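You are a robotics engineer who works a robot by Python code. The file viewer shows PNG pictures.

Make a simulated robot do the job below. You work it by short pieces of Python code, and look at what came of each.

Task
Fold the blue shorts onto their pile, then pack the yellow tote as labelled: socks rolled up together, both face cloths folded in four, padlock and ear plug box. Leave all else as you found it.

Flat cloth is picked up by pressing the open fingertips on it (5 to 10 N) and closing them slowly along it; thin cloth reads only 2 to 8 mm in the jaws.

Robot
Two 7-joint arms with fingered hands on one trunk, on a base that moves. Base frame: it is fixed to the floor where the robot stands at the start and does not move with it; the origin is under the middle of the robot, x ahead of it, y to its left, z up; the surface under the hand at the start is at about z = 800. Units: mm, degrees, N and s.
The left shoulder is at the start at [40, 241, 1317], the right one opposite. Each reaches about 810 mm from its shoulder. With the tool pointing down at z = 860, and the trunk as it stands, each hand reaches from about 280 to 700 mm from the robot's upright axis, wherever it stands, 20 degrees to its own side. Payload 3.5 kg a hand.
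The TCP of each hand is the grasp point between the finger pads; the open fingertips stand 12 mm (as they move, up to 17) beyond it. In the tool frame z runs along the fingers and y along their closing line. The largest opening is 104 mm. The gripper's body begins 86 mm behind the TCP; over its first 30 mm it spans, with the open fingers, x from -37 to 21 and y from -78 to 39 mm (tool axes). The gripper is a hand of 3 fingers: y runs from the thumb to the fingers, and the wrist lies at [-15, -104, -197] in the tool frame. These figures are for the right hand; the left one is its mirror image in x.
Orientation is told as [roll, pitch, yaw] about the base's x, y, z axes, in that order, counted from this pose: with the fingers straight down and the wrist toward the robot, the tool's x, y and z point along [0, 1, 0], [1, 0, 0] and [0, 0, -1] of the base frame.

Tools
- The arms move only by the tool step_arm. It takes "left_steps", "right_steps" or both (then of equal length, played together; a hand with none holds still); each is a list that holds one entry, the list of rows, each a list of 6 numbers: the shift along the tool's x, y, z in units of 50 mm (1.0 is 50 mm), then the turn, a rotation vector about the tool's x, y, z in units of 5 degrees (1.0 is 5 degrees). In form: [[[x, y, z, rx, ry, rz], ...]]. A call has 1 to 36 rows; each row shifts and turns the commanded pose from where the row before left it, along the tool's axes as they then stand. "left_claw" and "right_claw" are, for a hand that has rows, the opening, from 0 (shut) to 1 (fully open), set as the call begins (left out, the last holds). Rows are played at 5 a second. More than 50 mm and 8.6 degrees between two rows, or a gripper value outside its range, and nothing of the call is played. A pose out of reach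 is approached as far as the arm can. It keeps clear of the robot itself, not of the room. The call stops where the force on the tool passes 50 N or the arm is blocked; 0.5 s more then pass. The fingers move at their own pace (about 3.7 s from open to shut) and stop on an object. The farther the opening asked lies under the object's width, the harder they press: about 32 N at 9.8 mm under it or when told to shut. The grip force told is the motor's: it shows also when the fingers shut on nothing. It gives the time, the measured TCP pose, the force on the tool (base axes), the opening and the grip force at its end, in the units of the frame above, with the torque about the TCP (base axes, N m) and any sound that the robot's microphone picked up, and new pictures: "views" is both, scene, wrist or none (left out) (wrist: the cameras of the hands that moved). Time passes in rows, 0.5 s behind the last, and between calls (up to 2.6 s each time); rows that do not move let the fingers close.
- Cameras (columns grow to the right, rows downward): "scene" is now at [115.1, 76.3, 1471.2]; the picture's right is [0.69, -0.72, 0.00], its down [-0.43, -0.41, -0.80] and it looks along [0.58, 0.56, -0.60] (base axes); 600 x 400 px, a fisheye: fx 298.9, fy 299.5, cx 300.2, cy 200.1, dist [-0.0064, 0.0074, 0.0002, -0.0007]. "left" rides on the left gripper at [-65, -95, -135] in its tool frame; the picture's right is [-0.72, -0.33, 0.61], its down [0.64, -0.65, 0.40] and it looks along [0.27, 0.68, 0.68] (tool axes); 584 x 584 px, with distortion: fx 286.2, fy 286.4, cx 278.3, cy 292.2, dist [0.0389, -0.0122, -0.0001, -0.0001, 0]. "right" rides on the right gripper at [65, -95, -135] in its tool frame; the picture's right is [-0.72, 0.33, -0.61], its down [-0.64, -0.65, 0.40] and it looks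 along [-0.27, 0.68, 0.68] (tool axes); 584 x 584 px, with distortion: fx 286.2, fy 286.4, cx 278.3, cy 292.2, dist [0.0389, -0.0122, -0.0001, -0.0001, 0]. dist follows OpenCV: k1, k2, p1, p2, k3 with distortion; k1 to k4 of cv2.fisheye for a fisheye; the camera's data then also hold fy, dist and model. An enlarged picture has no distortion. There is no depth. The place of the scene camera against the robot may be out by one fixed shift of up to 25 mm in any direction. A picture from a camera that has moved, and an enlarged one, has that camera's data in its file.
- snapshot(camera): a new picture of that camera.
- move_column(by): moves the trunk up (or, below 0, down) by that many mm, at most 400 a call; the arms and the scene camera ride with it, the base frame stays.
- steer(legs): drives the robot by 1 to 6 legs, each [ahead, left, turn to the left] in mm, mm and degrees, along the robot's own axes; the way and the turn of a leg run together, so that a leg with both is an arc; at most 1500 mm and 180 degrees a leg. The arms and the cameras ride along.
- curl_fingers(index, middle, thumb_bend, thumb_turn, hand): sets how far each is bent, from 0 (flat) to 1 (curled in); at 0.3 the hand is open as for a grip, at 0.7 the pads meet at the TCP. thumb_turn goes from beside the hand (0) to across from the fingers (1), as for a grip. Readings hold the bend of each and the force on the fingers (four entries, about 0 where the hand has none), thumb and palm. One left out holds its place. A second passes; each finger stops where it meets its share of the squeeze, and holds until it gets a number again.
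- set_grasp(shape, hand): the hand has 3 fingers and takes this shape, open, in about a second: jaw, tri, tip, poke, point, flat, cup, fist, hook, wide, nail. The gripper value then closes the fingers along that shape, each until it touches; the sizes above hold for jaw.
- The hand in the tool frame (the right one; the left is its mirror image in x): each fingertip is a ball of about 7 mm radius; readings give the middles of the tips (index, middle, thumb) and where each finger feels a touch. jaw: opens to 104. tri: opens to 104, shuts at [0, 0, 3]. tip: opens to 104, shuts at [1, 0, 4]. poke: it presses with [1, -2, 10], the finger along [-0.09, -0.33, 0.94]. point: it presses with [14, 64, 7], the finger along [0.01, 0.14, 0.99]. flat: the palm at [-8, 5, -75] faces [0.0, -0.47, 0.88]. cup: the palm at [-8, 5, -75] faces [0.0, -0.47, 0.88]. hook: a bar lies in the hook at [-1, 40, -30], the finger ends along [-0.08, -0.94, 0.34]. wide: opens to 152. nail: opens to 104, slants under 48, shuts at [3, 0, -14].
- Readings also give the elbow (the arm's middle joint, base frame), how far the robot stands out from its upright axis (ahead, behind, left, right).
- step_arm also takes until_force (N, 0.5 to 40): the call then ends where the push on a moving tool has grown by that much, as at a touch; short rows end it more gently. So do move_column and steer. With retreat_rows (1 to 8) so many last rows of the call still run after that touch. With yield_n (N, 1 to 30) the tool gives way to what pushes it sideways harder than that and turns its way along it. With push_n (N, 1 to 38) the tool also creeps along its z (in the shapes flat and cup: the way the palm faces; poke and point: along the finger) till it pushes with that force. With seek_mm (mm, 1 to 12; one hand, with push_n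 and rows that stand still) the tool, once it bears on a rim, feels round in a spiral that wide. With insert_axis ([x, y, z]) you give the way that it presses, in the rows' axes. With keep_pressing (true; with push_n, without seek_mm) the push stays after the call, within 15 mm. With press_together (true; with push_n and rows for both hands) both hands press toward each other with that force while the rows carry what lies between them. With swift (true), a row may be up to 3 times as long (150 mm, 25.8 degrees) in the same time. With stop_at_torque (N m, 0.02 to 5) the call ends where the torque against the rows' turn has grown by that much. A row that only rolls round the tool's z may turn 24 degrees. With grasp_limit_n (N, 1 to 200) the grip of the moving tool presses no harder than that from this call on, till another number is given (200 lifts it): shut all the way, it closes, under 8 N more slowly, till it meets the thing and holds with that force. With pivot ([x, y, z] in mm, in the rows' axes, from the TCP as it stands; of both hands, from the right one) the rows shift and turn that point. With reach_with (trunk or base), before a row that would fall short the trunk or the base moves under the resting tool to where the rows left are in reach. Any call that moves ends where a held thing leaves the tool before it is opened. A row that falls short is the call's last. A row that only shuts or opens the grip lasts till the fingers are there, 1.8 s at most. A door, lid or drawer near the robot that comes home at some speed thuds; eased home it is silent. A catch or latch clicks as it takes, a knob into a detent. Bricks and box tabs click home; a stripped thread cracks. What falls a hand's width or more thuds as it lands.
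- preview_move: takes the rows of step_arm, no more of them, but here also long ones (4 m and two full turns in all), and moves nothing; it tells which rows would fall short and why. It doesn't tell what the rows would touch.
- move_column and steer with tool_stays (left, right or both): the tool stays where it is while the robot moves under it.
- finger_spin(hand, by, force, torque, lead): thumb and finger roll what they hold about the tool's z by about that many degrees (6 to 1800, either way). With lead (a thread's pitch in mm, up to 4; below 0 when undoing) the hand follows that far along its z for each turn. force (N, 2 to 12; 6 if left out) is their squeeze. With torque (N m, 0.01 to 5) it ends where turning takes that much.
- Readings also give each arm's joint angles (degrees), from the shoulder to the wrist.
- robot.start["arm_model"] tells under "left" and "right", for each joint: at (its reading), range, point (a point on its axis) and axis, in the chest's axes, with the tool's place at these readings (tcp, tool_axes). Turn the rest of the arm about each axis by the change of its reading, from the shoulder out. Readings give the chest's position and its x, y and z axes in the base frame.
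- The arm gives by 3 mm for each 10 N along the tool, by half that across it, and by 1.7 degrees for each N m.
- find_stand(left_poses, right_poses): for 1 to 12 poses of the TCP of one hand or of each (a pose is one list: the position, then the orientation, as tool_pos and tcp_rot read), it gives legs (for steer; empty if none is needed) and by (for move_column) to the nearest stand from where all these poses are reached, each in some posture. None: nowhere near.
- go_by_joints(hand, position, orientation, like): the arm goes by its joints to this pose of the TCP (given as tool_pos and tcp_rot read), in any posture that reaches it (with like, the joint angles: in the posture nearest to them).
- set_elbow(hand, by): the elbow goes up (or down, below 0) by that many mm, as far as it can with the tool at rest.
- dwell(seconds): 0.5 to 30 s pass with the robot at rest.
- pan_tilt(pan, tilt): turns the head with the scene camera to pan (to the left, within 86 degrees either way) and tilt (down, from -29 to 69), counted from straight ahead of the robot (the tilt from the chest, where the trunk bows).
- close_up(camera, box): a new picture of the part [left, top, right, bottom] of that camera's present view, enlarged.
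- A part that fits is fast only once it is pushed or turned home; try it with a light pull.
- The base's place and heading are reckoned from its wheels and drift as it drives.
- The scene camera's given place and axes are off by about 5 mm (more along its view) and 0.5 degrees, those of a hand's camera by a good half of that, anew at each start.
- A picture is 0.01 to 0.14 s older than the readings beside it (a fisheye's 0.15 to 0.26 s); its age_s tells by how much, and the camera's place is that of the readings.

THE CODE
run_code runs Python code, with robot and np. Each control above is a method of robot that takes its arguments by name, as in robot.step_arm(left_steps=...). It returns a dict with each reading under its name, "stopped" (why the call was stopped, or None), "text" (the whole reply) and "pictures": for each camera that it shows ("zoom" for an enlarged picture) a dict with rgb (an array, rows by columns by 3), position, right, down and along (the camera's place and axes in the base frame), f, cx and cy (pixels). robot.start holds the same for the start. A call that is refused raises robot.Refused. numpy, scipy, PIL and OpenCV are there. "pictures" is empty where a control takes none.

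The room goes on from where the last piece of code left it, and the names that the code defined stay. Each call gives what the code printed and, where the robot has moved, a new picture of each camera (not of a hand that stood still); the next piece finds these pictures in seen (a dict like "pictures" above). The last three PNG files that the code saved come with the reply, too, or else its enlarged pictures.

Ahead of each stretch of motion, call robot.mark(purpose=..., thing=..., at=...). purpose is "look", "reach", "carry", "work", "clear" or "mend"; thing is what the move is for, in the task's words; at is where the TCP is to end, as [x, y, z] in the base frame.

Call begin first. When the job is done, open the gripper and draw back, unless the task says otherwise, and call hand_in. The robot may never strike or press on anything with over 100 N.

Request:
begin()

```text
The code runs in /workdir/runs/start0.
clock: 0.0
left_tool_pos: [257.1, 358.6, 958.1]
left_tcp_rot: [0.0, 0.0, 0.0]
left_contact_force: [0.0, 0.0, 0.0]
left_wrist_torque: [0.0, 0.0, 0.0]
left_finger_gap: 103.5
left_grip_force: 0.2
left_shape: jaw
left_bend: [0.3, 0.3, 0.3, 0.97]
left_finger forces: [0.1, 0.1, 0.0, 0.0, 0.1, 0.0]
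left_fingertips: [[-6.6, 57.2, 2.8], [11.2, 58.3, 3.9], [0.3, -59.0, 1.9]]
left_joint angles: [-40.4, 26.8, 27.7, 143.4, 34.5, -67.5, 7.1]
left_elbow: [-123.0, 388.0, 1109.0]
right_tool_pos: [465.0, 6.9, 1038.8]
right_tcp_rot: [0.0, 0.1, -0.1]
right_contact_force: [0.0, 0.0, 0.0]
right_wrist_torque: [0.0, 0.0, 0.0]
right_finger_gap: 103.5
right_grip_force: 0.0
right_shape: jaw
right_bend: [0.3, 0.3, 0.3, 0.97]
right_finger forces: [0.0, 0.0, 0.0, 0.0, 0.1, 0.0]
right_fingertips: [[6.4, 58.0, 2.8], [-10.8, 59.6, 4.5], [0.4, -58.5, 2.9]]
right_joint angles: [73.5, 13.8, -83.9, 103.5, -145.3, 93.1, -95.0]
right_elbow: [323.0, -285.0, 1219.0]
trunk travel left (down, up): [-412.0, 342.0]
robot x, y, heading: [0.6, 2.9, -0.2]
stands out: [540.0, 240.0, 460.0, 340.0]
chest position: [20.0, 0.0, 1317.8]
chest axes: [[0.9985, 0.0, -0.0555], [0.0, 1.0, 0.0], [0.0555, 0.0, 0.9985]]
head pan, tilt: [43.9, 36.7]
at 0 s; pictures: scene, right, left
```

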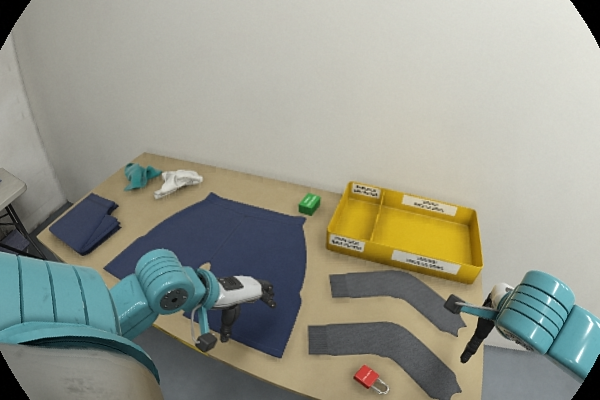

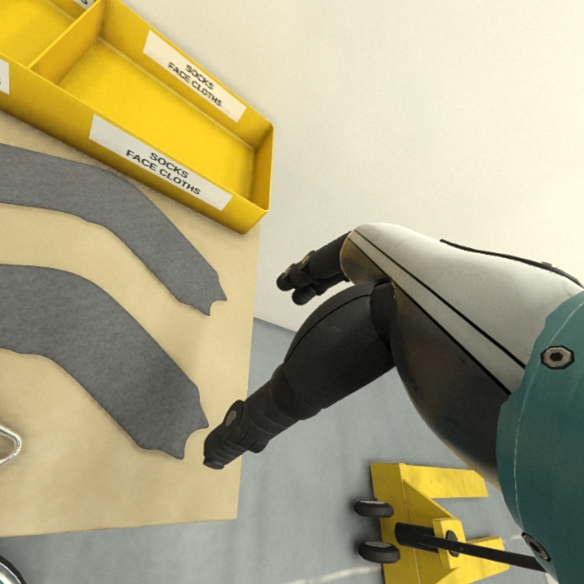

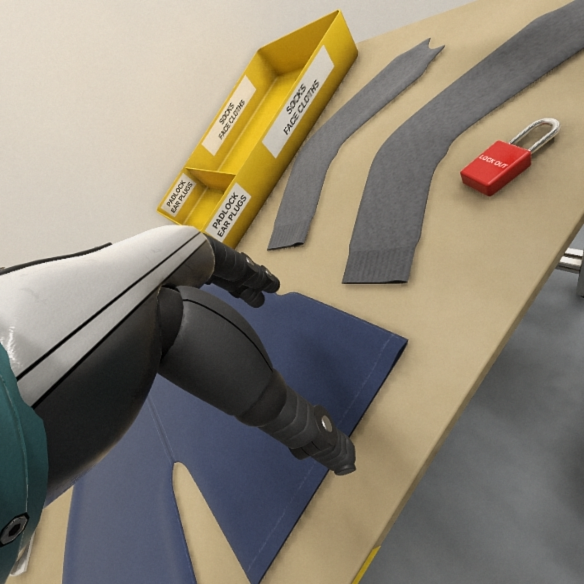

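```python
import numpy as np, cv2, json
from PIL import Image
st=robot.start
print(st.keys())
for k,p in st['pictures'].items():
    print(k,{kk:(vv if kk!='rgb' else vv.shape) for kk,vv in p.items()})
print(json.dumps(st['arm_model'],default=str)[:3000])
r=robot.close_up(camera='scene',box=[20,130,220,280]); Image.fromarray(r['pictures']['zoom']['rgb']).save('a.png')
print({kk:(vv if kk!='rgb' else vv.shape) for kk,vv in r['pictures']['zoom'].items()})
r=robot.close_up(camera='scene',box=[90,170,340,380]); Image.fromarray(r['pictures']['zoom']['rgb']).save('b.png')
r=robot.close_up(camera='scene',box=[280,170,500,400]); Image.fromarray(r['pictures']['zoom']['rgb']).save('c.png')
```

```text
dict_keys(['stopped', 'text', 'clock', 'left_tool_pos', 'left_tcp_rot', 'left_contact_force', 'left_wrist_torque', 'left_finger_gap', 'left_grip_force', 'left_shape', 'left_bend', 'left_finger forces', 'left_fingertips', 'left_joint angles', 'left_elbow', 'right_tool_pos', 'right_tcp_rot', 'right_contact_force', 'right_wrist_torque', 'right_finger_gap', 'right_grip_force', 'right_shape', 'right_bend', 'right_finger forces', 'right_fingertips', 'right_joint angles', 'right_elbow', 'trunk travel left (down, up)', 'robot x, y, heading', 'stands out', 'chest position', 'chest axes', 'head pan, tilt', 'pictures', 'arm_model'])
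scene {'position': array([ 115.1,   76.3, 1471.2]), 'right': array([ 0.6931, -0.7208,  0.    ]), 'down': array([-0.4312, -0.4146, -0.8014]), 'along': array([ 0.5776,  0.5555, -0.5982]), 'f': 298.9, 'cx': 300.2, 'cy': 200.1, 'fy': 299.5, 'dist': array([-0.0064,  0.0074,  0.0002, -0.0007]), 'model': 'fisheye', 'age_s': 0.234, 'rgb': (400, 600, 3)}
right {'position': array([ 370. ,   72.4, 1175. ]), 'right': array([ 0.3255, -0.7197,  0.6132]), 'down': array([-0.6534, -0.64  , -0.4044]), 'along': array([ 0.6835, -0.2692, -0.6786]), 'f': 286.2, 'cx': 278.3, 'cy': 292.2, 'fy': 286.4, 'dist': array([ 0.0389, -0.0122, -0.0001, -0.0001,  0.    ]), 'model': 'radial', 'age_s': 0.033, 'rgb': (584, 584, 3)}
left {'position': array([ 162. ,  294. , 1092.3]), 'right': array([-0.3246, -0.7193, -0.6141]), 'down': array([-0.6519,  0.6406, -0.4057]), 'along': array([ 0.6852,  0.2687, -0.6769]), 'f': 286.2, 'cx': 278.3, 'cy': 292.2, 'fy': 286.4, 'dist': array([ 0.0389, -0.0122, -0.0001, -0.0001,  0.    ]), 'model': 'radial', 'age_s': 0.048, 'rgb': (584, 584, 3)}
{"left": {"at": [-40.39, 26.8, 27.69, 143.4, 34.54, -67.45, 7.14], "range": [[-66.0, 170.0], [-23.0, 147.0], [-147.0, 147.0], [2.0, 144.0], [-164.0, 164.0], [-115.0, 115.0], [-172.0, 172.0]], "point": [[20.0, 173.5, 0.0], [20.0, 240.5, 0.0], [-32.3, 281.3, -61.5], [-131.2, 388.4, -216.9], [-38.0, 395.5, -211.5], [141.4, 373.8, -154.9], [176.9, 373.8, -196.9]], "axis": [[0.0, -1.0, 0.0], [0.7616, 0.0, -0.648], [0.5784, -0.4508, 0.6799], [0.0953, -0.7904, -0.6051], [-0.9474, 0.1147, -0.2989], [-0.0948, -0.9923, -0.0801], [-0.6456, 0.0001, 0.7637]], "slides": [false, false, false, false, false, false, false], "tcp": [256.7, 358.6, -346.0], "tool_axes": [[0.0, 1.0, -0.0001], [0.9984, 0.0, 0.056], [0.056, -0.0001, -0.9984]]}, "right": {"at":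 [73.48, 13.81, -83.92, 103.55, -145.3, 93.14, -94.96], "range": [[-66.0, 170.0], [-23.0, 147.0], [-147.0, 147.0], [2.0, 144.0], [-164.0, 164.0], [-115.0, 115.0], [-172.0, 172.0]], "point": [[20.0, -173.5, 0.0], [20.0, -240.5, 0.0], [104.2, -262.1, -25.0], [308.2, -284.8, -82.3], [338.8, -196.3, -81.1], [344.9, -8.0, -62.6], [380.4, -8.1, -104.7]], "axis": [[0.0, -1.0, 0.0], [-0.2844, 0.0, -0.9587], [0.931, -0.2387, -0.2761], [0.2585, -0.1028, 0.9605], [0.0324, 0.9947, 0.0977], [-0.7622, 0.0878, -0.6414], [0.6438, -0.0008, -0.7652]], "slides": [false, false, false, false, false, false, false], "tcp": [459.9, 6.9, -253.9], "tool_axes": [[0.0016, 1.0, 0.0002], [0.9986, -0.0016, 0.0537], [0.0537, 0.0001, -0.9986]]}}
{'position': array([ 115.1,   76.3, 1471.2]), 'right': array([ 0.6931, -0.7208,  0.    ]), 'down': array([-0.4312, -0.4146, -0.8014]), 'along': array([ 0.5776,  0.5555, -0.5982]), 'f': 525.6, 'cx': 744.5, 'cy': 286.1, 'age_s': 0.234, 'rgb': (600, 600, 3)}
at 0 s; pictures: a.png, b.png, c.png
```

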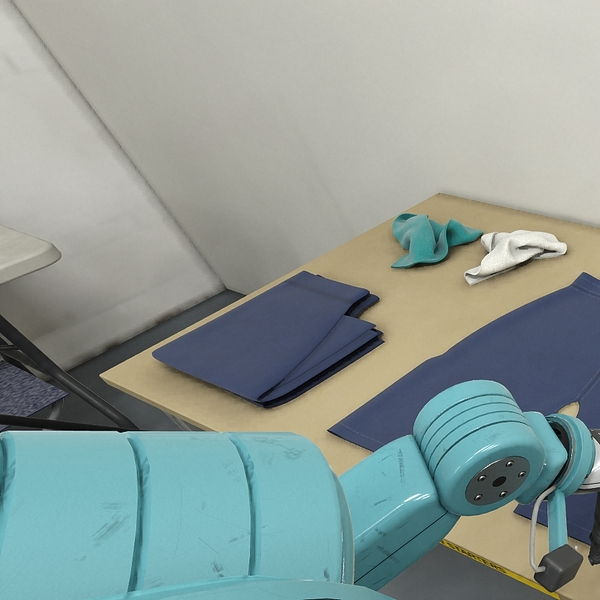

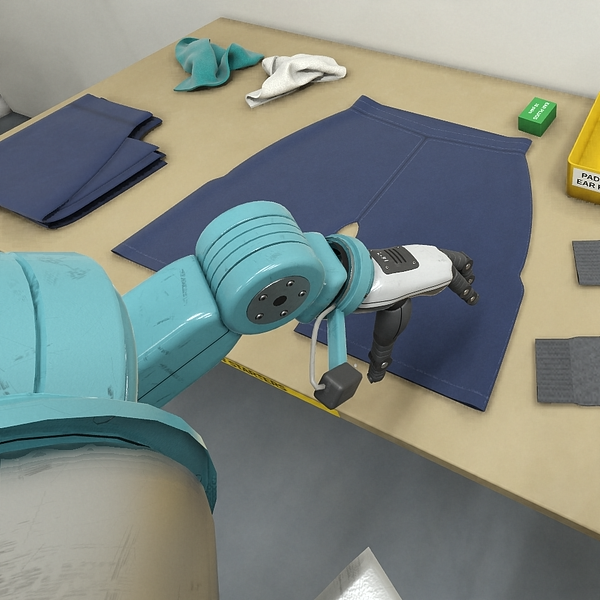

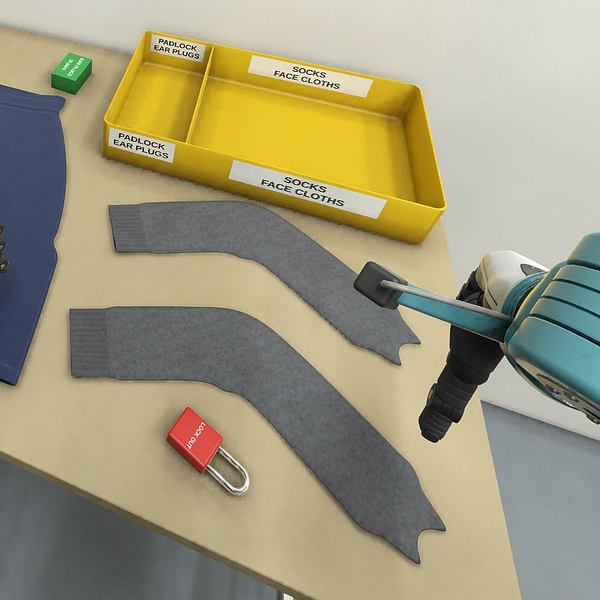

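```python
from scipy.spatial.transform import Rotation as Rot
def Kmat(p): return np.array([[p['f'],0,p['cx']],[0,p.get('fy',p['f']),p['cy']],[0,0,1.]])
def camR(p): return np.array([p['right'],p['down'],p['along']],float)
def proj(p,P):
    P=np.asarray(P,float).reshape(-1,3)
    C=(P-np.array(p['position']))@camR(p).T
    z=C[:,2]; 
    m=p.get('model')
    if m=='fisheye':
        r=np.hypot(C[:,0],C[:,1]); th=np.arctan2(r,z); k=p['dist']
        td=th*(1+k[0]*th**2+k[1]*th**4+k[2]*th**6+k[3]*th**8)
        s=td/np.maximum(r,1e-9); x=C[:,0]*s; y=C[:,1]*s
        bad=th>1.5
    else:
        bad=z<=1
        zz=np.where(bad,1,z); x=C[:,0]/zz; y=C[:,1]/zz
        if m=='radial':
            k=p['dist']; r2=x*x+y*y; bad|=r2>2.6
            g=1+k[0]*r2+k[1]*r2**2+k[4]*r2**3
            x,y=x*g+2*k[2]*x*y+k[3]*(r2+2*x*x), y*g+k[2]*(r2+2*y*y)+2*k[3]*x*y
    uv=np.stack([x*p['f']+p['cx'],y*p.get('fy',p['f'])+p['cy']],1)
    uv[bad]=-1e4
    return uv
def ray(p,uv):
    uv=np.asarray(uv,float).reshape(-1,1,2)
    m=p.get('model')
    if m=='fisheye': n=cv2.fisheye.undistortPoints(uv,Kmat(p),np.array(p['dist'],float)).reshape(-1,2)
    elif m=='radial': n=cv2.undistortPoints(uv,Kmat(p),np.array(p['dist'],float)).reshape(-1,2)
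    else: n=(uv.reshape(-1,2)-[p['cx'],p['cy']])/p['f']
    d=np.c_[n,np.ones(len(n))]@camR(p)
    return d/np.linalg.norm(d,axis=1)[:,None]
def bp(p,uv,z=800):
    d=ray(p,uv); o=np.array(p['position'],float)
    return o+d*((z-o[2])/d[:,2])[:,None]
def tri(obs):
    A=np.zeros((3,3)); b=np.zeros(3); L=[]
    for p,uv in obs:
        d=ray(p,uv)[0]; o=np.array(p['position'],float); M=np.eye(3)-np.outer(d,d); A+=M; b+=M@o; L.append((o,M))
    X=np.linalg.solve(A,b)
    return X,[round(float(np.linalg.norm(M@(X-o))),1) for o,M in L]
def ortho(p,xr,yr,z=800,s=1.0,grid=100,fn=None):
    # picture: up = +x, left = +y
    xs=np.arange(xr[1],xr[0],-1/s); ys=np.arange(yr[1],yr[0],-1/s)
    X,Y=np.meshgrid(xs,ys,indexing='ij')
    uv=proj(p,np.c_[X.ravel(),Y.ravel(),np.full(X.size,z)]).astype(np.float32)
    im=cv2.remap(p['rgb'],uv[:,0].reshape(X.shape),uv[:,1].reshape(X.shape),cv2.INTER_CUBIC)
    im=np.ascontiguousarray(im)
    if grid:
        ov=im.copy()
        for x in range(int(np.ceil(xr[0]/grid))*grid,int(xr[1])+1,grid):
            r=int((xr[1]-x)*s); cv2.line(ov,(0,r),(im.shape[1],r),(255,0,0),1); cv2.putText(im,str(x),(2,r-2),0,0.4,(255,0,0),1); cv2.putText(ov,str(x),(2,r-2),0,0.4,(255,0,0),1)
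        for y in range(int(np.ceil(yr[0]/grid))*grid,int(yr[1])+1,grid):
            c=int((yr[1]-y)*s); cv2.line(ov,(c,0),(c,im.shape[0]),(255,0,0),1); cv2.putText(im,str(y),(c+2,12),0,0.4,(255,0,0),1); cv2.putText(ov,str(y),(c+2,12),0,0.4,(255,0,0),1)
        im=cv2.addWeighted(im,0.65,ov,0.35,0)
    if fn: Image.fromarray(im).save(fn)
    return im
S0=st['pictures']
ortho(S0['scene'],(0,1100),(-150,1500),s=0.7,fn='a.png')
ortho(S0['left'],(100,900),(-100,800),s=1,fn='b.png')
ortho(S0['right'],(100,900),(-100,800),s=1,fn='c.png')
```

```text
at 0 s; pictures: a.png, b.png, c.png
```

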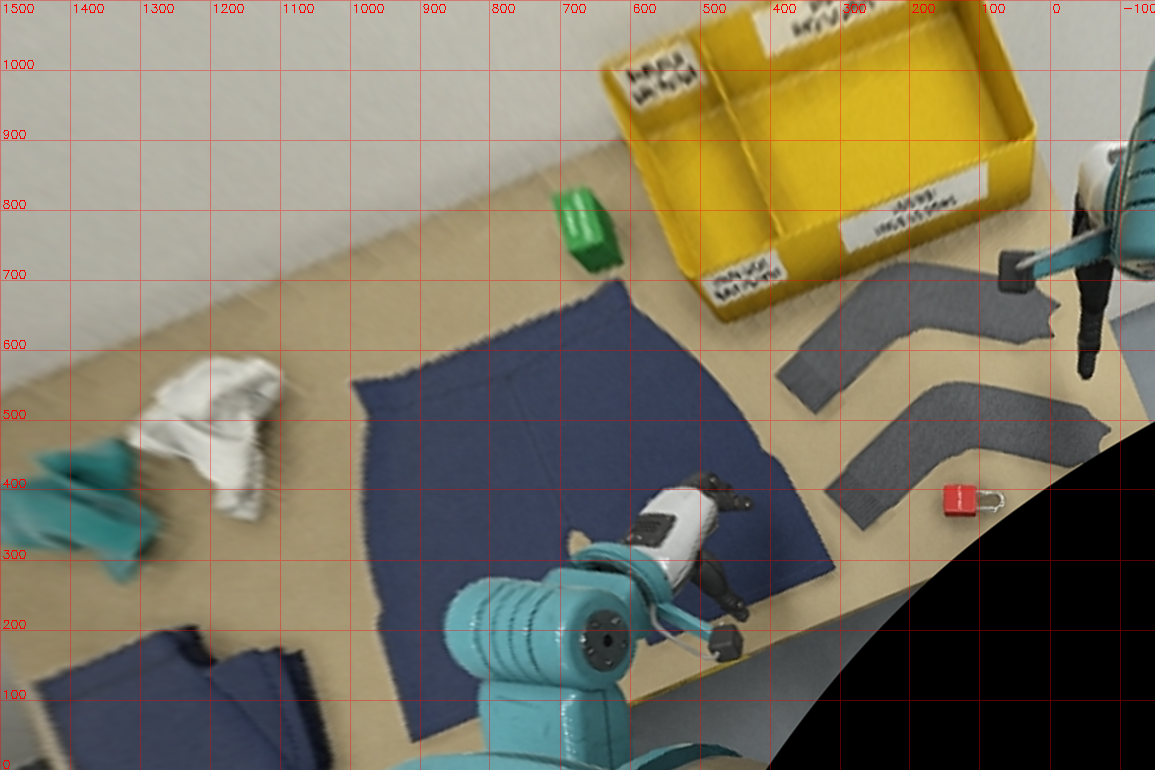

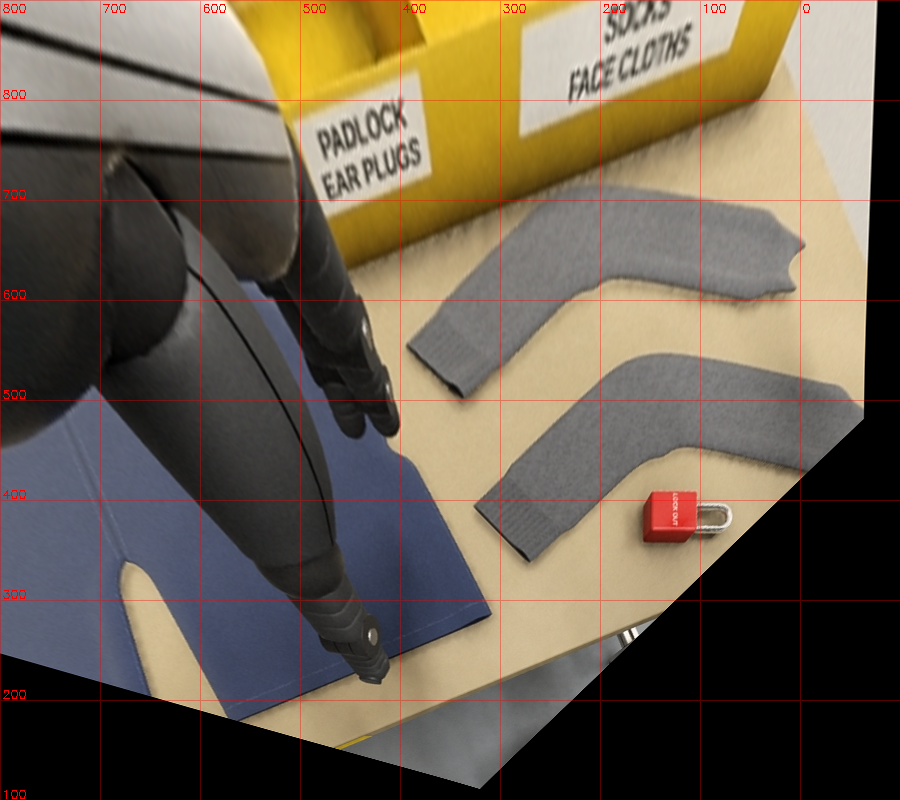

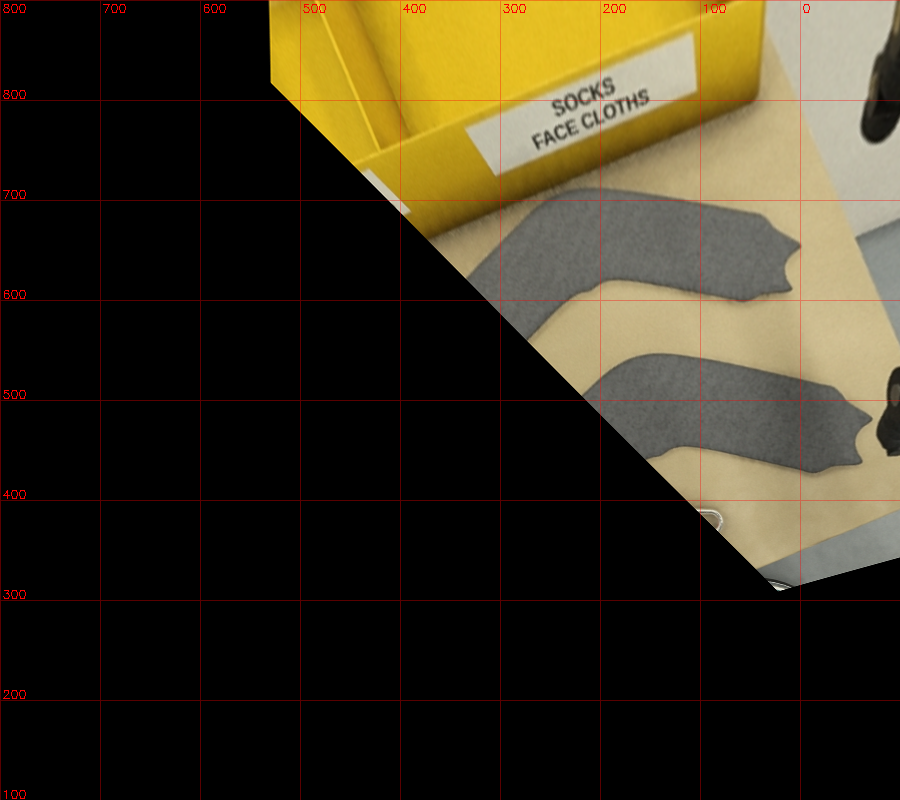

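```python
r=robot.close_up(camera='scene',box=[40,180,135,265]); Z1=r['pictures']['zoom']; Image.fromarray(Z1['rgb']).save('a.png')
r=robot.close_up(camera='scene',box=[115,145,215,215]); Z2=r['pictures']['zoom']; Image.fromarray(Z2['rgb']).save('b.png')
ortho(Z1,(-250,350),(900,1600),z=815,s=1.3,fn='c.png');
```

```text
at 0 s; pictures: a.png, b.png, c.png
```

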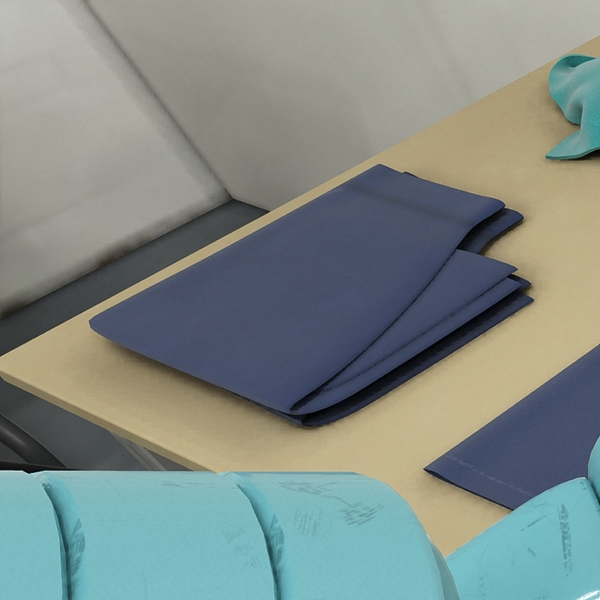

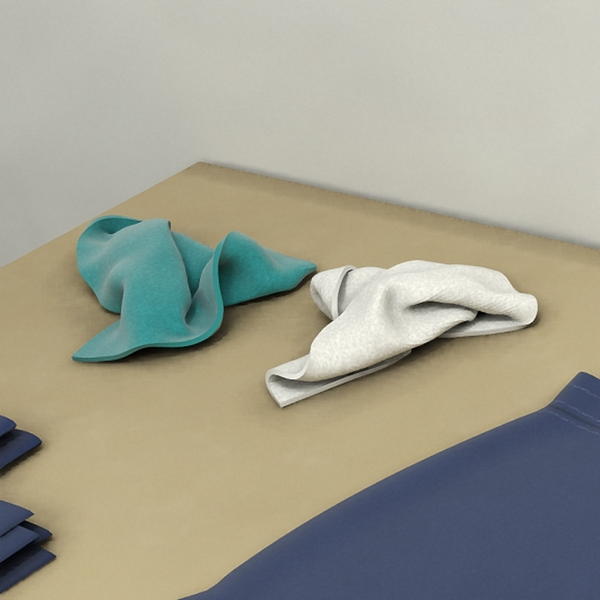

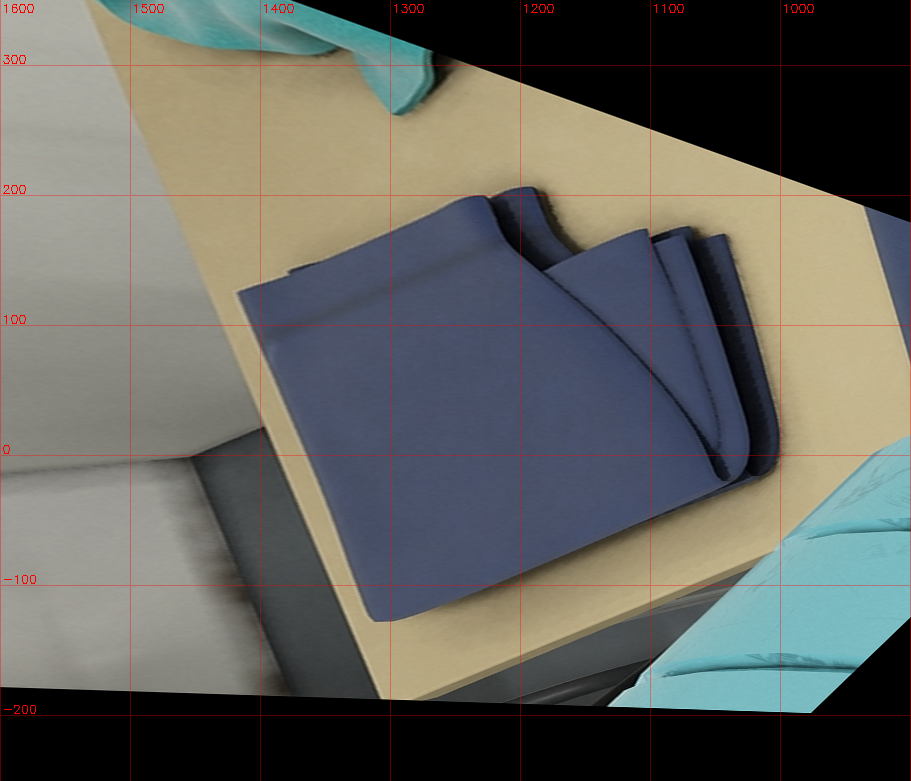

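```python
L=S0['left'];R_=S0['right'];SC=S0['scene']
print('front edge right cam',bp(R_,[[0,537],[120,528],[237,518]]))
print('right edge',bp(R_,[[237,518],[249,370],[259,240]]))
print('front edge left cam',bp(L,[[352,580],[450,420],[583,212]]))
print('corners',bp(Z1,[[0,368],[200,468]]),bp(Z2,[[198,162],[599,245],[0,266]]))
```

```text
front edge right cam [[ 331.08440262   43.8511765   800.        ]
 [ 365.34269816  -38.63499151  800.        ]
 [ 415.90516049 -157.99380728  800.        ]]
right edge [[ 415.90516049 -157.99380728  800.        ]
 [ 578.65660425  -90.294209    800.        ]
 [ 822.86828699   11.89863698  800.        ]]
front edge left cam [[153.83013696 464.23899486 800.        ]
 [211.89394072 324.13832611 800.        ]
 [290.01834159 135.87788169 800.        ]]
corners [[-194.7184474  1314.68665619  800.        ]
 [ -86.28990687 1041.77257927  800.        ]] [[ 484.14865366 1620.59146363  800.        ]
 [ 681.00137162 1164.3061869   800.        ]
 [ 271.02599639 1534.40826024  800.        ]]
at 0 s; pictures: none, as the robot has not moved
```

```python
TH=np.radians(22.8)
def Rz(a): return np.array([[np.cos(a),-np.sin(a),0],[np.sin(a),np.cos(a),0],[0,0,1]])
T2B=Rz(TH); T0=np.zeros(3)
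def tb(P): return np.asarray(P,float)@T2B.T+T0
def bt(P): return (np.asarray(P,float)-T0)@T2B
def tcam(p):
    q=dict(p); q['position']=bt(p['position'])
    for k in('right','down','along'): q[k]=np.asarray(p[k],float)@T2B
    return q
ortho(tcam(SC),(250,1150),(-350,1350),s=0.8,fn='a.png');
r=robot.close_up(camera='scene',box=[90,170,340,380]); Z3=r['pictures']['zoom']
ortho(tcam(Z3),(300,1000),(100,900),s=1.2,grid=50,fn='b.png');
ortho(tcam(Z1),(300,700),(900,1350),z=820,s=2,grid=50,fn='c.png');
```

```text
at 0 s; pictures: a.png, b.png, c.png
```

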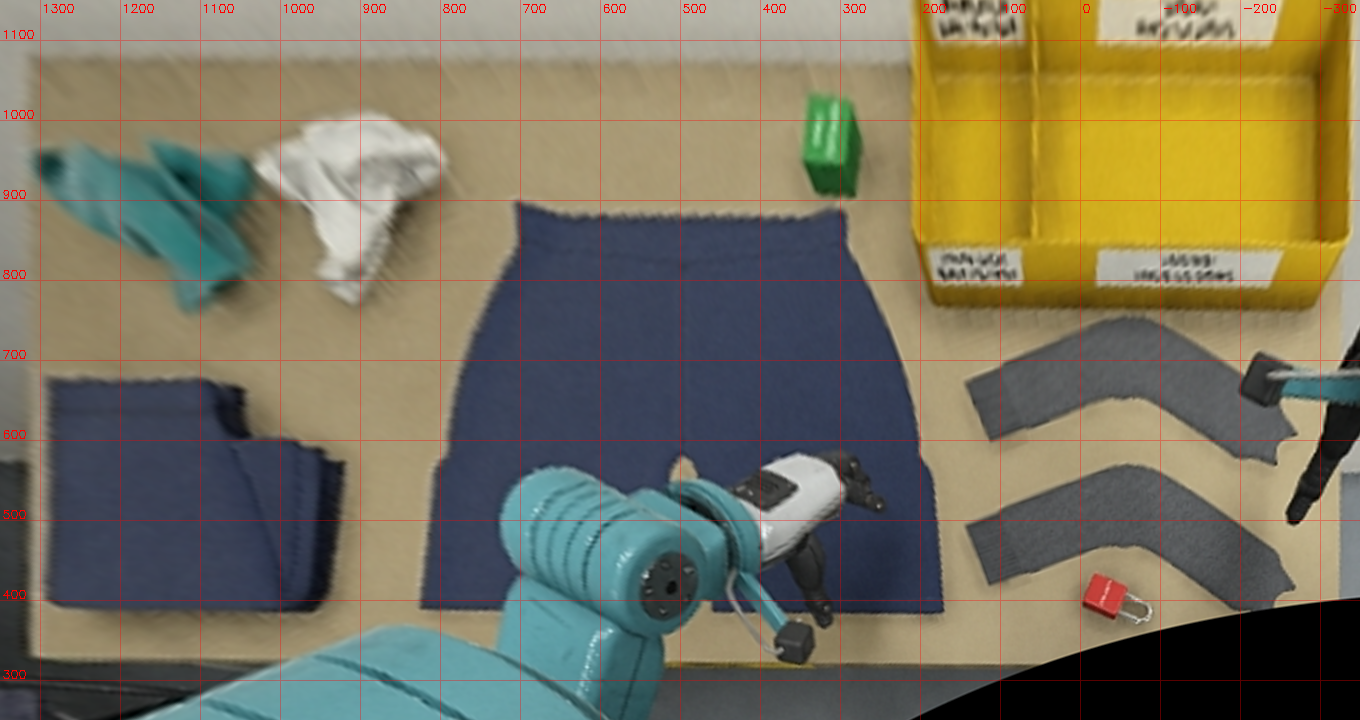

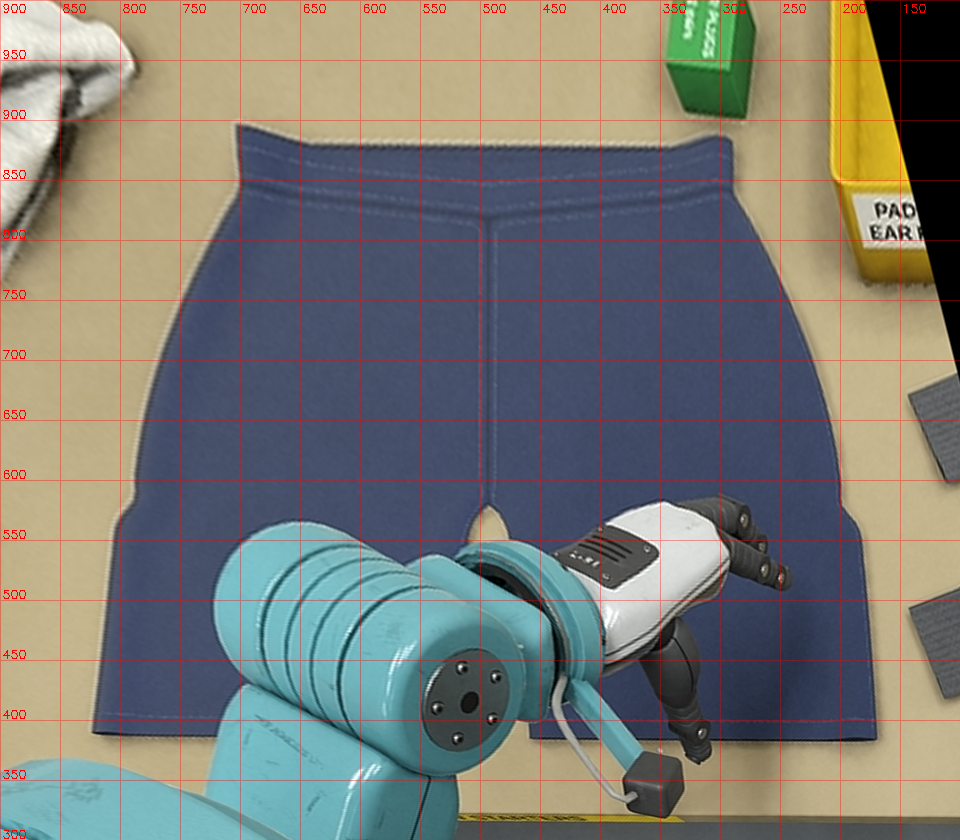

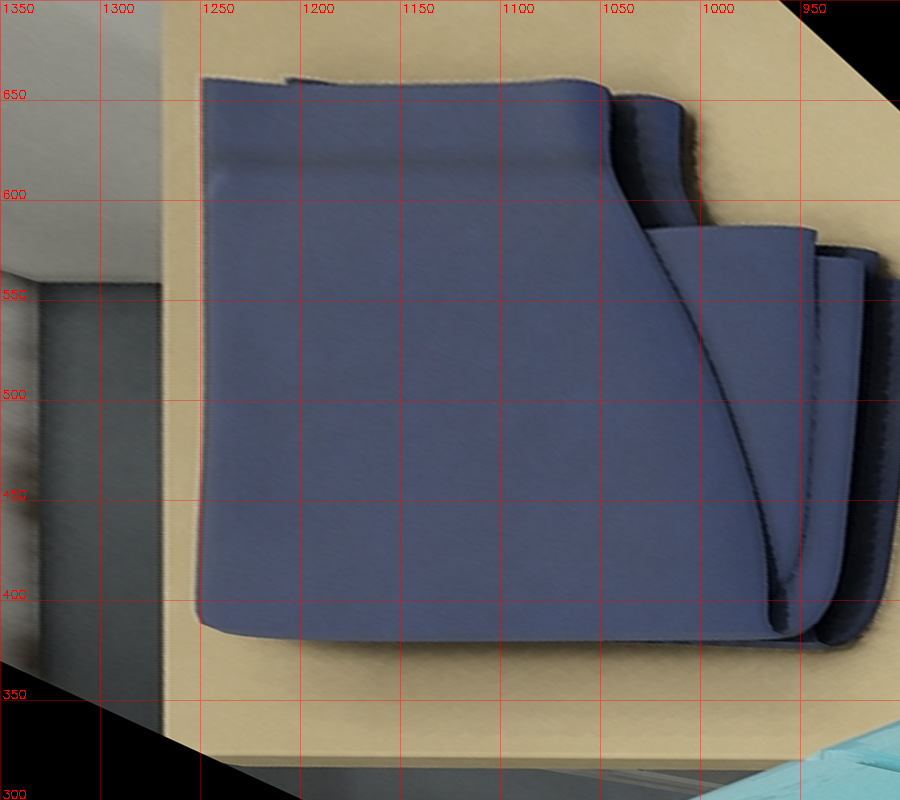

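```python
R0=np.array([[0,1,0],[1,0,0],[0,0,-1.]]).T
def rpy2R(r): return Rot.from_euler('xyz',r,degrees=True).as_matrix()@R0
def R2rpy(R): return Rot.from_matrix(R@R0.T).as_euler('xyz',degrees=True)
def Rt(yaw=0,tilt=0,side=0):
    # table-frame orientation; tilt>0: fingers point toward tool +y (about tool x); side: about tool y
    R=Rz(np.radians(yaw))@R0
    return R@Rot.from_euler('x',-tilt,degrees=True).as_matrix()@Rot.from_euler('y',side,degrees=True).as_matrix()
def pose_b(P,R): return [float(x) for x in list(tb(P))+list(R2rpy(T2B@R))]
def fs(l=None,r=None):
    kw={}
    if l: kw['left_poses']=[pose_b(*a) for a in l]
    if r: kw['right_poses']=[pose_b(*a) for a in r]
    try:
        o=robot.find_stand(**kw); return o['text']
    except robot.Refused as e: return 'refused '+str(e)
print(fs(l=[([850,690,805],Rt(-90)),([850,494,1000],Rt(-90)),([850,300,810],Rt(-90))], r=[([410,800,805],Rt(90)),([410,494,1080],Rt(90)),([410,190,810],Rt(90))]))
print(fs(l=[([850,690,805],Rt(-90)),([850,494,1000],Rt(-90)),([850,300,810],Rt(-90))]))
print(fs(l=[([950,500,805],Rt(0))],r=[([950,200,805],Rt(0))]))
print(fs(l=[([750,200,805],Rt(0))],r=[([750,-200,805],Rt(0))]))
print([m for m in dir(robot) if not m.startswith('_')])
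```

```text
legs: None
by: None
legs: [[0.0, 525.0, 0.0], [0.0, 0.0, -15.0]]
by: -200.0
legs: None
by: None
legs: [[150.0, 150.0, 0.0]]
by: -200.0
['Refused', 'start']
at 0 s; pictures: scene
```

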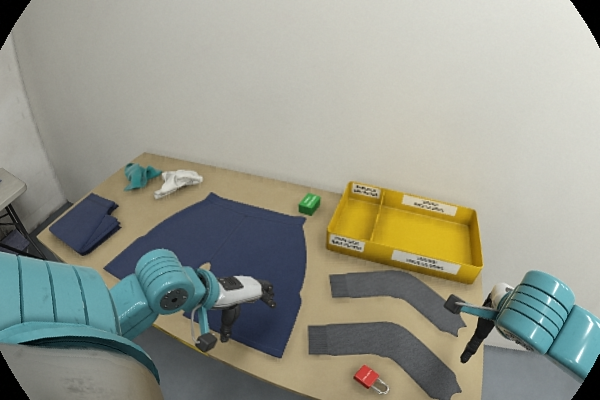

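```python
robot.mark(purpose='look',thing='table edge and blue shorts',at=[257,359,958])
r=robot.pan_tilt(pan=20,tilt=62); LAST=r
print(r['text'])
P=r['pictures']['scene']; SC1=P
Image.fromarray(cv2.resize(P['rgb'],None,fx=2,fy=2,interpolation=cv2.INTER_CUBIC)).save('a.png')
ortho(P,(-400,700),(-600,600),z=250,s=0.7,fn='b.png');
```

```text
clock: 1.3
left_tool_pos: [257.1, 358.6, 958.1]
left_tcp_rot: [0.0, 0.0, 0.0]
left_contact_force: [0.0, -0.3, 0.1]
left_wrist_torque: [0.04, 0.0, 0.02]
left_finger_gap: 103.5
left_grip_force: 0.1
left_shape: jaw
left_bend: [0.3, 0.3, 0.3, 0.97]
left_finger forces: [0.1, 0.0, 0.1, 0.0, 0.0, 0.0]
left_fingertips: [[-6.6, 57.2, 2.8], [11.2, 58.3, 3.9], [0.3, -59.0, 1.9]]
left_joint angles: [-40.4, 26.8, 27.7, 143.4, 34.5, -67.5, 7.1]
left_elbow: [-123.0, 388.0, 1109.0]
right_tool_pos: [465.0, 7.0, 1038.8]
right_tcp_rot: [0.0, 0.1, -0.1]
right_contact_force: [0.2, 0.0, -0.1]
right_wrist_torque: [0.01, 0.01, 0.0]
right_finger_gap: 103.5
right_grip_force: 0.0
right_shape: jaw
right_bend: [0.3, 0.3, 0.3, 0.97]
right_finger forces: [0.1, 0.1, 0.0, 0.0, 0.0, 0.0]
right_fingertips: [[6.4, 58.0, 2.8], [-10.8, 59.6, 4.5], [0.4, -58.5, 2.9]]
right_joint angles: [73.5, 13.8, -83.9, 103.5, -145.3, 93.1, -95.0]
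right_elbow: [323.0, -285.0, 1219.0]
trunk travel left (down, up): [-412.0, 342.0]
robot x, y, heading: [0.6, 2.9, -0.2]
stands out: [540.0, 240.0, 460.0, 340.0]
chest position: [20.0, 0.0, 1317.8]
chest axes: [[0.9985, 0.0, -0.0555], [0.0, 1.0, 0.0], [0.0555, 0.0, 0.9985]]
head pan, tilt: [20.0, 62.0]
at 1 s; pictures: scene, a.png, b.png
```

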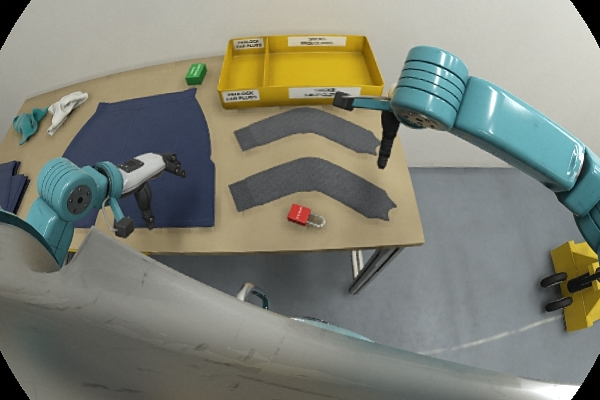

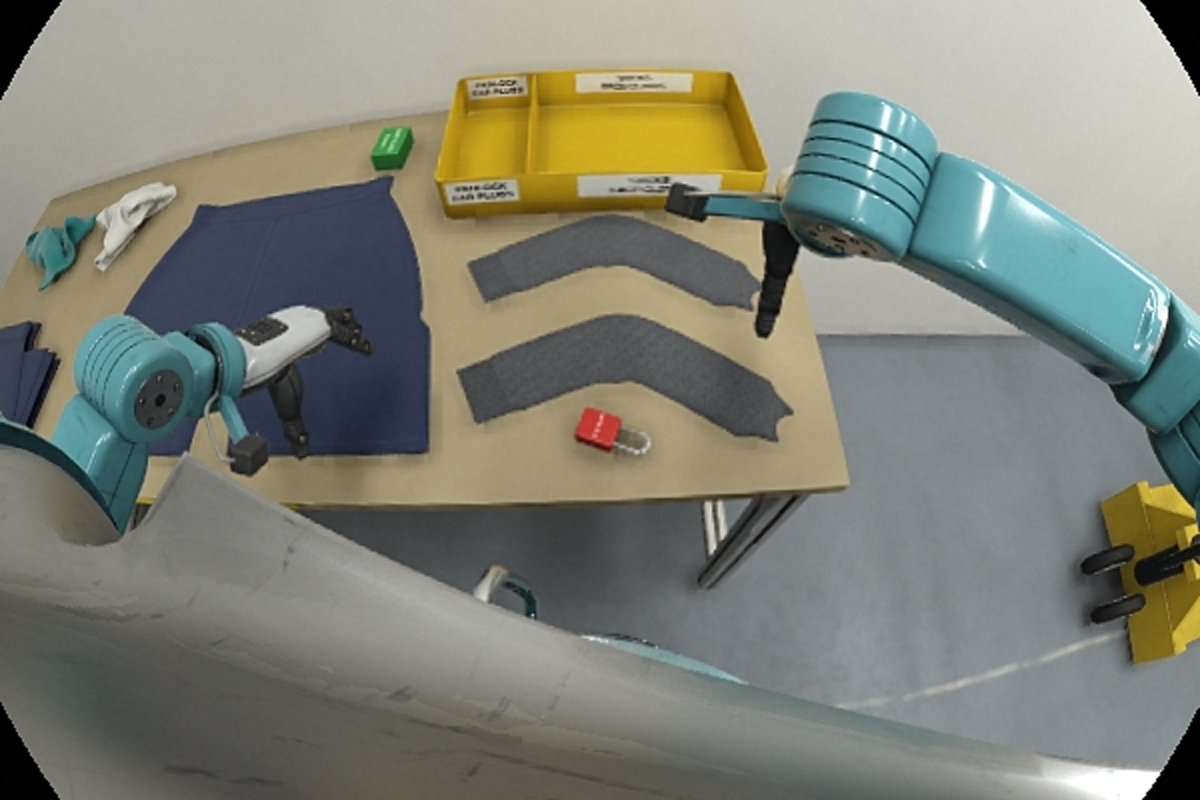

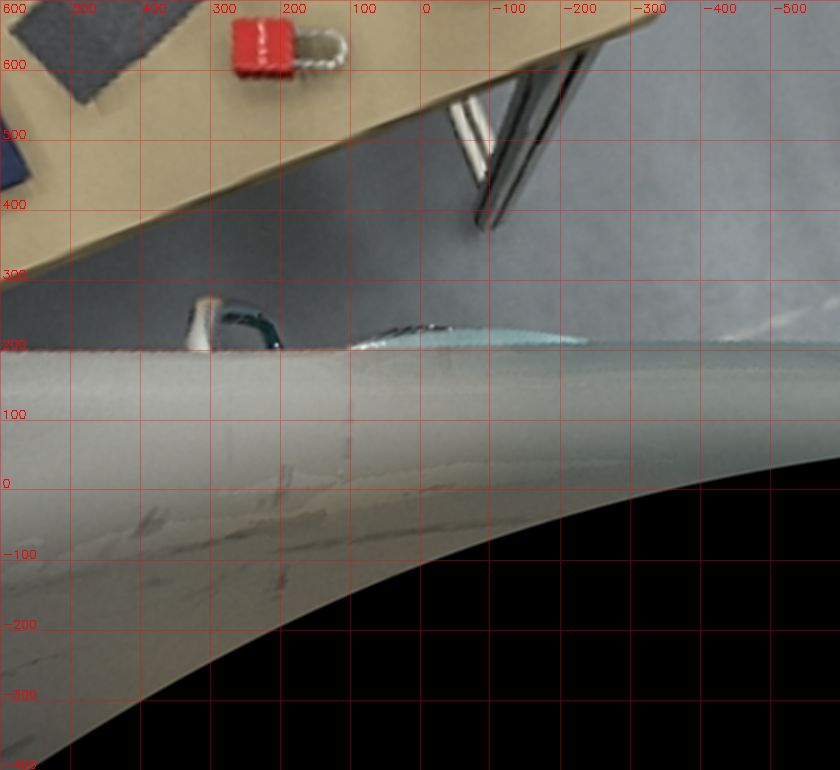

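```python
from scipy.optimize import least_squares
AM=st['arm_model']
def rod(a,t):
    K=np.array([[0,-a[2],a[1]],[a[2],0,-a[0]],[-a[1],a[0],0]]); return np.eye(3)+np.sin(t)*K+(1-np.cos(t))*K@K
MOD={}
for h in('left','right'):
    m=AM[h]; ax=np.array(m['axis'],float); ax/=np.linalg.norm(ax,axis=1)[:,None]
    U,_,Vt=np.linalg.svd(np.array(m['tool_axes'],float).T)
    MOD[h]=dict(q0=np.array(m['at']),rng=np.array(m['range']),pt=np.array(m['point'],float),ax=ax,tcp=np.array(m['tcp'],float),R=U@Vt)
def fk(h,q,full=False):
    m=MOD[h]; R=np.eye(3); t=np.zeros(3); pts=[]; axs=[]
    for i in range(7):
        pts.append(R@m['pt'][i]+t); axs.append(R@m['ax'][i])
        Ri=rod(m['ax'][i],np.radians(q[i]-m['q0'][i])); ti=m['pt'][i]-Ri@m['pt'][i]
        t=R@ti+t; R=R@Ri
    p=R@m['tcp']+t; Rr=R@m['R']
    return (p,Rr,np.array(pts),np.array(axs)) if full else (p,Rr)
def ik(h,p,R,q,iters=60,w=0.02):
    m=MOD[h]; q=np.array(q,float); lo,hi=m['rng'].T; mid=(lo+hi)/2
    for it in range(iters):
        pp,RR,pts,axs=fk(h,q,True)
        e=np.r_[(p-pp)/300,Rot.from_matrix(R@RR.T).as_rotvec()]
        J=np.vstack([np.cross(axs,pp-pts).T/300,axs.T])
        x=(q-mid)/((hi-lo)/2)
        W=np.diag(1/(1+8*np.abs(x)**8))
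        Jp=W@J.T@np.linalg.inv(J@W@J.T+1e-3*np.eye(6))
        dq=Jp@e
        if it<iters-8: dq+=(np.eye(7)-Jp@J)@(-w*x**3*3)
        n=np.abs(dq).max()
        if n>0.3: dq*=0.3/n
        q=np.clip(q+np.degrees(dq),lo,hi)
    pp,RR=fk(h,q)
    return q,np.linalg.norm(p-pp),np.degrees(np.linalg.norm(Rot.from_matrix(R@RR.T).as_rotvec()))
def chest_T(u,v,head,z=1117,pitch=3.2,dx=20):
    Rh=Rz(np.radians(head)); Rc=Rh@Rot.from_euler('y',pitch,degrees=True).as_matrix()
    return np.array([u,v,0])+Rh@np.array([dx,0,z]),Rc
def ikT(h,P,R,C,q=None):
    c,Rc=C
    if q is None: q=[20,30,0,90,0,0,0]
    q,ep,er=ik(h,Rc.T@(np.array(P,float)-c),Rc.T@R,q)
    pts=fk(h,q,True)[2]@Rc.T+c
    return q,ep,er,pts
np.set_printoptions(precision=1,suppress=True,linewidth=200)
def chk(h,seq,C,q=None):
    for P,R in seq:
        q,ep,er,pts=ikT(h,P,R,C,q)
        print(h,np.array(P,float),'err %.0f %.0f'%(ep,er),'q',np.round(q),'elb',np.round(pts[3]),'wr',np.round(pts[5]))
    return q
for h in('left','right'):
    p,R,pts,_=fk(h,MOD[h]['q0'],True); print(h,np.linalg.norm(pts[3]-pts[1]),np.linalg.norm(pts[5]-pts[3]),R.T@(pts[5]-p),R.T@(pts[6]-p),R.T@MOD[h]['ax'][6])
C=chest_T(100,494,0)
chk('left',[([850,690,805],Rt(-60,15)),([850,494,1000],Rt(-60)),([850,300,810],Rt(-60))],C)
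chk('left',[([850,690,805],Rt(0,15)),([850,494,1000],Rt(0,15)),([850,300,810],Rt(0,15))],C)
chk('right',[([410,800,805],Rt(90)),([410,494,1080],Rt(90)),([410,190,810],Rt(90))],C)
chk('left',[([410,800,805],Rt(-90)),([410,494,1080],Rt(-90)),([410,190,810],Rt(-90))],C)
```

```text
left 302.95455104685254 279.94270842442035 [  15.2 -104.4 -197.3] [  15.2  -71.3 -153.3] [ 0.  -0.6 -0.8]
right 302.9769298147963 279.91645182089604 [ -15.  -104.5 -197.2] [ -15.1  -71.3 -153.3] [0.  0.6 0.8]
left [850. 690. 805.] err 72 5 q [  86.   15. -129.   19.    6.   50.   90.] elb [ 433.  789. 1060.] wr [701. 809. 984.]
left [ 850.  494. 1000.] err 88 7 q [ 103.   -1. -113.   24.  -38.   55.  136.] elb [ 438.  702. 1158.] wr [ 704.  616. 1172.]
left [850. 300. 810.] err 170 6 q [ 77. -15. -86.  24. -88.  39. 153.] elb [ 413.  629. 1036.] wr [639. 476. 975.]
left [850. 690. 805.] err 0 0 q [ 67.   2. -23.  26.  11. -37.  14.] elb [ 422.  734. 1006.] wr [698. 705. 969.]
left [ 850.  494. 1000.] err 18 2 q [ 97. -22. -69.   2.  45. -46.  32.] elb [ 409.  599. 1145.] wr [ 675.  512. 1157.]
left [850. 300. 810.] err 223 12 q [ 76. -23. -94.   2.  31. -39.  69.] elb [ 394.  590. 1036.] wr [647. 499. 959.]
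right [410. 800. 805.] err 52 5 q [ 71. -23. -90.  58.  71. -52.  -6.] elb [ 387.  398. 1016.] wr [455. 668. 990.]
right [ 410.  494. 1080.] err 0 0 q [ 99.  28. -64. 116. 107. -76.   4.] elb [ 416.  136. 1159.] wr [ 425.  389. 1277.]
right [410. 190. 810.] err 0 0 q [ 45.  84. -60. 118. 112. -58. -70.] elb [ 188.  -44. 1082.] wr [ 425.   85. 1007.]
left [410. 800. 805.] err 0 0 q [-38. 123.  -1. 117. -17.  31.  70.] elb [ 271.  987. 1221.] wr [ 425.  904. 1002.]
left [ 410.  494. 1080.] err 11 2 q [-43. 147.  74. 117. -43.  46. 163.] elb [ 340.  876. 1295.] wr [ 429.  610. 1280.]
left [410. 190. 810.] err 414 47 q [-66. 147.  70. 112.  51. -35.  58.] elb [ 394.  876. 1202.] wr [ 493.  622. 1140.]
at 1 s; pictures: none, as the robot has not moved
```

```python
for u in (700,750,800,850,900,950,1000,1050,1100,1300):
    o=robot.find_stand(left_poses=[pose_b([u,200,805],Rt(0))])
    legs=o.get('legs'); 
    print(u,legs,o.get('by'), None if not legs else bt([legs[0][0],legs[0][1],0]))
for u in (700,750,800,850,900,950):
    o=robot.find_stand(left_poses=[pose_b([u,200,805],Rt(0))],right_poses=[pose_b([u,-200,805],Rt(0))])
    legs=o.get('legs'); 
    print(u,legs,o.get('by'), None if not legs else bt([legs[0][0],legs[0][1],0]))
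for x in (700,750,800,850,900):
    o=robot.preview_move(left_steps=[[[(241-358.6)/50,(x-257)/50,(958-805)/50,0,0,0]]])
    print(x,o['text'])
```

```text
700 [] -200.0 None
750 [] -300.0 None
800 [[75.0, 0.0, 0.0]] -200.0 [ 69.1 -29.1   0. ]
850 [[75.0, 0.0, 0.0]] -300.0 [ 69.1 -29.1   0. ]
900 [[150.0, 75.0, 0.0]] -200.0 [167.3  11.    0. ]
950 [[150.0, 150.0, 0.0], [0.0, 0.0, -15.0]] -200.0 [196.4  80.2   0. ]
1000 [[150.0, 150.0, 0.0], [0.0, 0.0, -30.0]] -200.0 [196.4  80.2   0. ]
1050 [[150.0, 150.0, 0.0], [0.0, 0.0, -30.0]] -200.0 [196.4  80.2   0. ]
1100 [[150.0, 225.0, 0.0], [0.0, 0.0, -60.0]] -200.0 [225.5 149.3   0. ]
1300 None None None
700 [[150.0, 75.0, 0.0]] -200.0 [167.3  11.    0. ]
750 [[150.0, 150.0, 0.0]] -200.0 [196.4  80.2   0. ]
800 [[150.0, 150.0, 0.0], [0.0, 0.0, 15.0]] -200.0 [196.4  80.2   0. ]
850 [[150.0, 150.0, 0.0], [0.0, 0.0, 15.0]] -200.0 [196.4  80.2   0. ]
900 [[150.0, 150.0, 0.0], [0.0, 0.0, 15.0]] -200.0 [196.4  80.2   0. ]
950 None None None
700 left hand would fall short: row 1 (row 1: the arm is stretched; short by 59.0 mm and 0.0 degrees; the last pose is in reach with the trunk moved by -200.0 mm; with reach_with the robot looks for a place from which the rows are in reach)
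left fingertips at the last pose, as now bent (base frame): [[758.0, 235.0, 802.0], [759.0, 252.0, 801.0], [641.0, 241.0, 803.0]]
750 left hand would fall short: row 1 (row 1: the arm is stretched; short by 105.0 mm and 0.0 degrees; the last pose is in reach with the trunk moved by -250.0 mm; with reach_with the robot looks for a place from which the rows are in reach)
left fingertips at the last pose, as now bent (base frame): [[808.0, 235.0, 802.0], [809.0, 252.0, 801.0], [691.0, 241.0, 803.0]]
800 left hand would fall short: row 1 (row 1: the arm is stretched; short by 152.0 mm and 0.0 degrees; the last pose is in reach with the trunk moved by -350.0 mm; with reach_with the robot looks for a place from which the rows are in reach)
left fingertips at the last pose, as now bent (base frame): [[858.0, 235.0, 802.0], [859.0, 252.0, 801.0], [741.0, 241.0, 803.0]]
850 left hand would fall short: row 1 (row 1: the arm is stretched; short by 199.0 mm and 0.0 degrees; the last pose is in reach with the trunk moved by -400.0 mm; with reach_with the robot looks for a place from which the rows are in reach)
left fingertips at the last pose, as now bent (base frame): [[908.0, 235.0, 802.0], [909.0, 252.0, 801.0], [791.0, 241.0, 803.0]]
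900 left hand would fall short: row 1 (row 1: the arm is stretched; short by 247.0 mm and 0.0 degrees; no clear posture reaches the last pose from here; it does with the base 200.0 mm ahead and 0.0 to the left and the trunk moved by -300.0; with reach_with the robot looks for a place from which the rows are in reach)
left fingertips at the last pose, as now bent (base frame): [[958.0, 235.0, 802.0], [959.0, 252.0, 801.0], [841.0, 241.0, 803.0]]
at 1 s; pictures: scene
```

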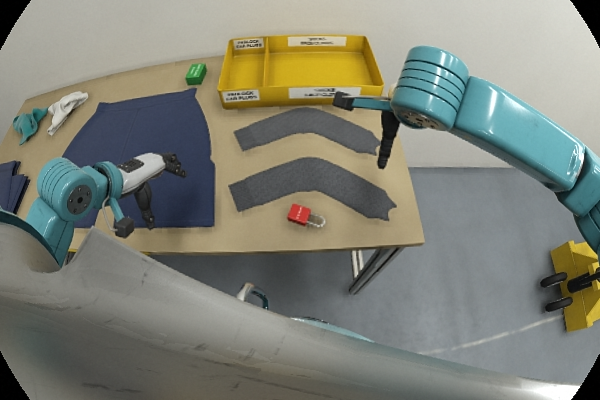

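```python
r=robot.close_up(camera='scene',box=[220,250,400,370]); Image.fromarray(r['pictures']['zoom']['rgb']).save('a.png')
r=robot.close_up(camera='scene',box=[215,95,415,235]); Z4=r['pictures']['zoom']
ortho(tcam(Z4),(320,800),(-330,200),s=1.8,grid=50,z=802,fn='b.png');
r=robot.close_up(camera='left',box=[0,400,584,584]); Image.fromarray(r['pictures']['zoom']['rgb']).save('c.png')
print(SC1['position'])
```

```text
[ 108.9   26.6 1429.2]
at 1 s; pictures: a.png, b.png, c.png
```

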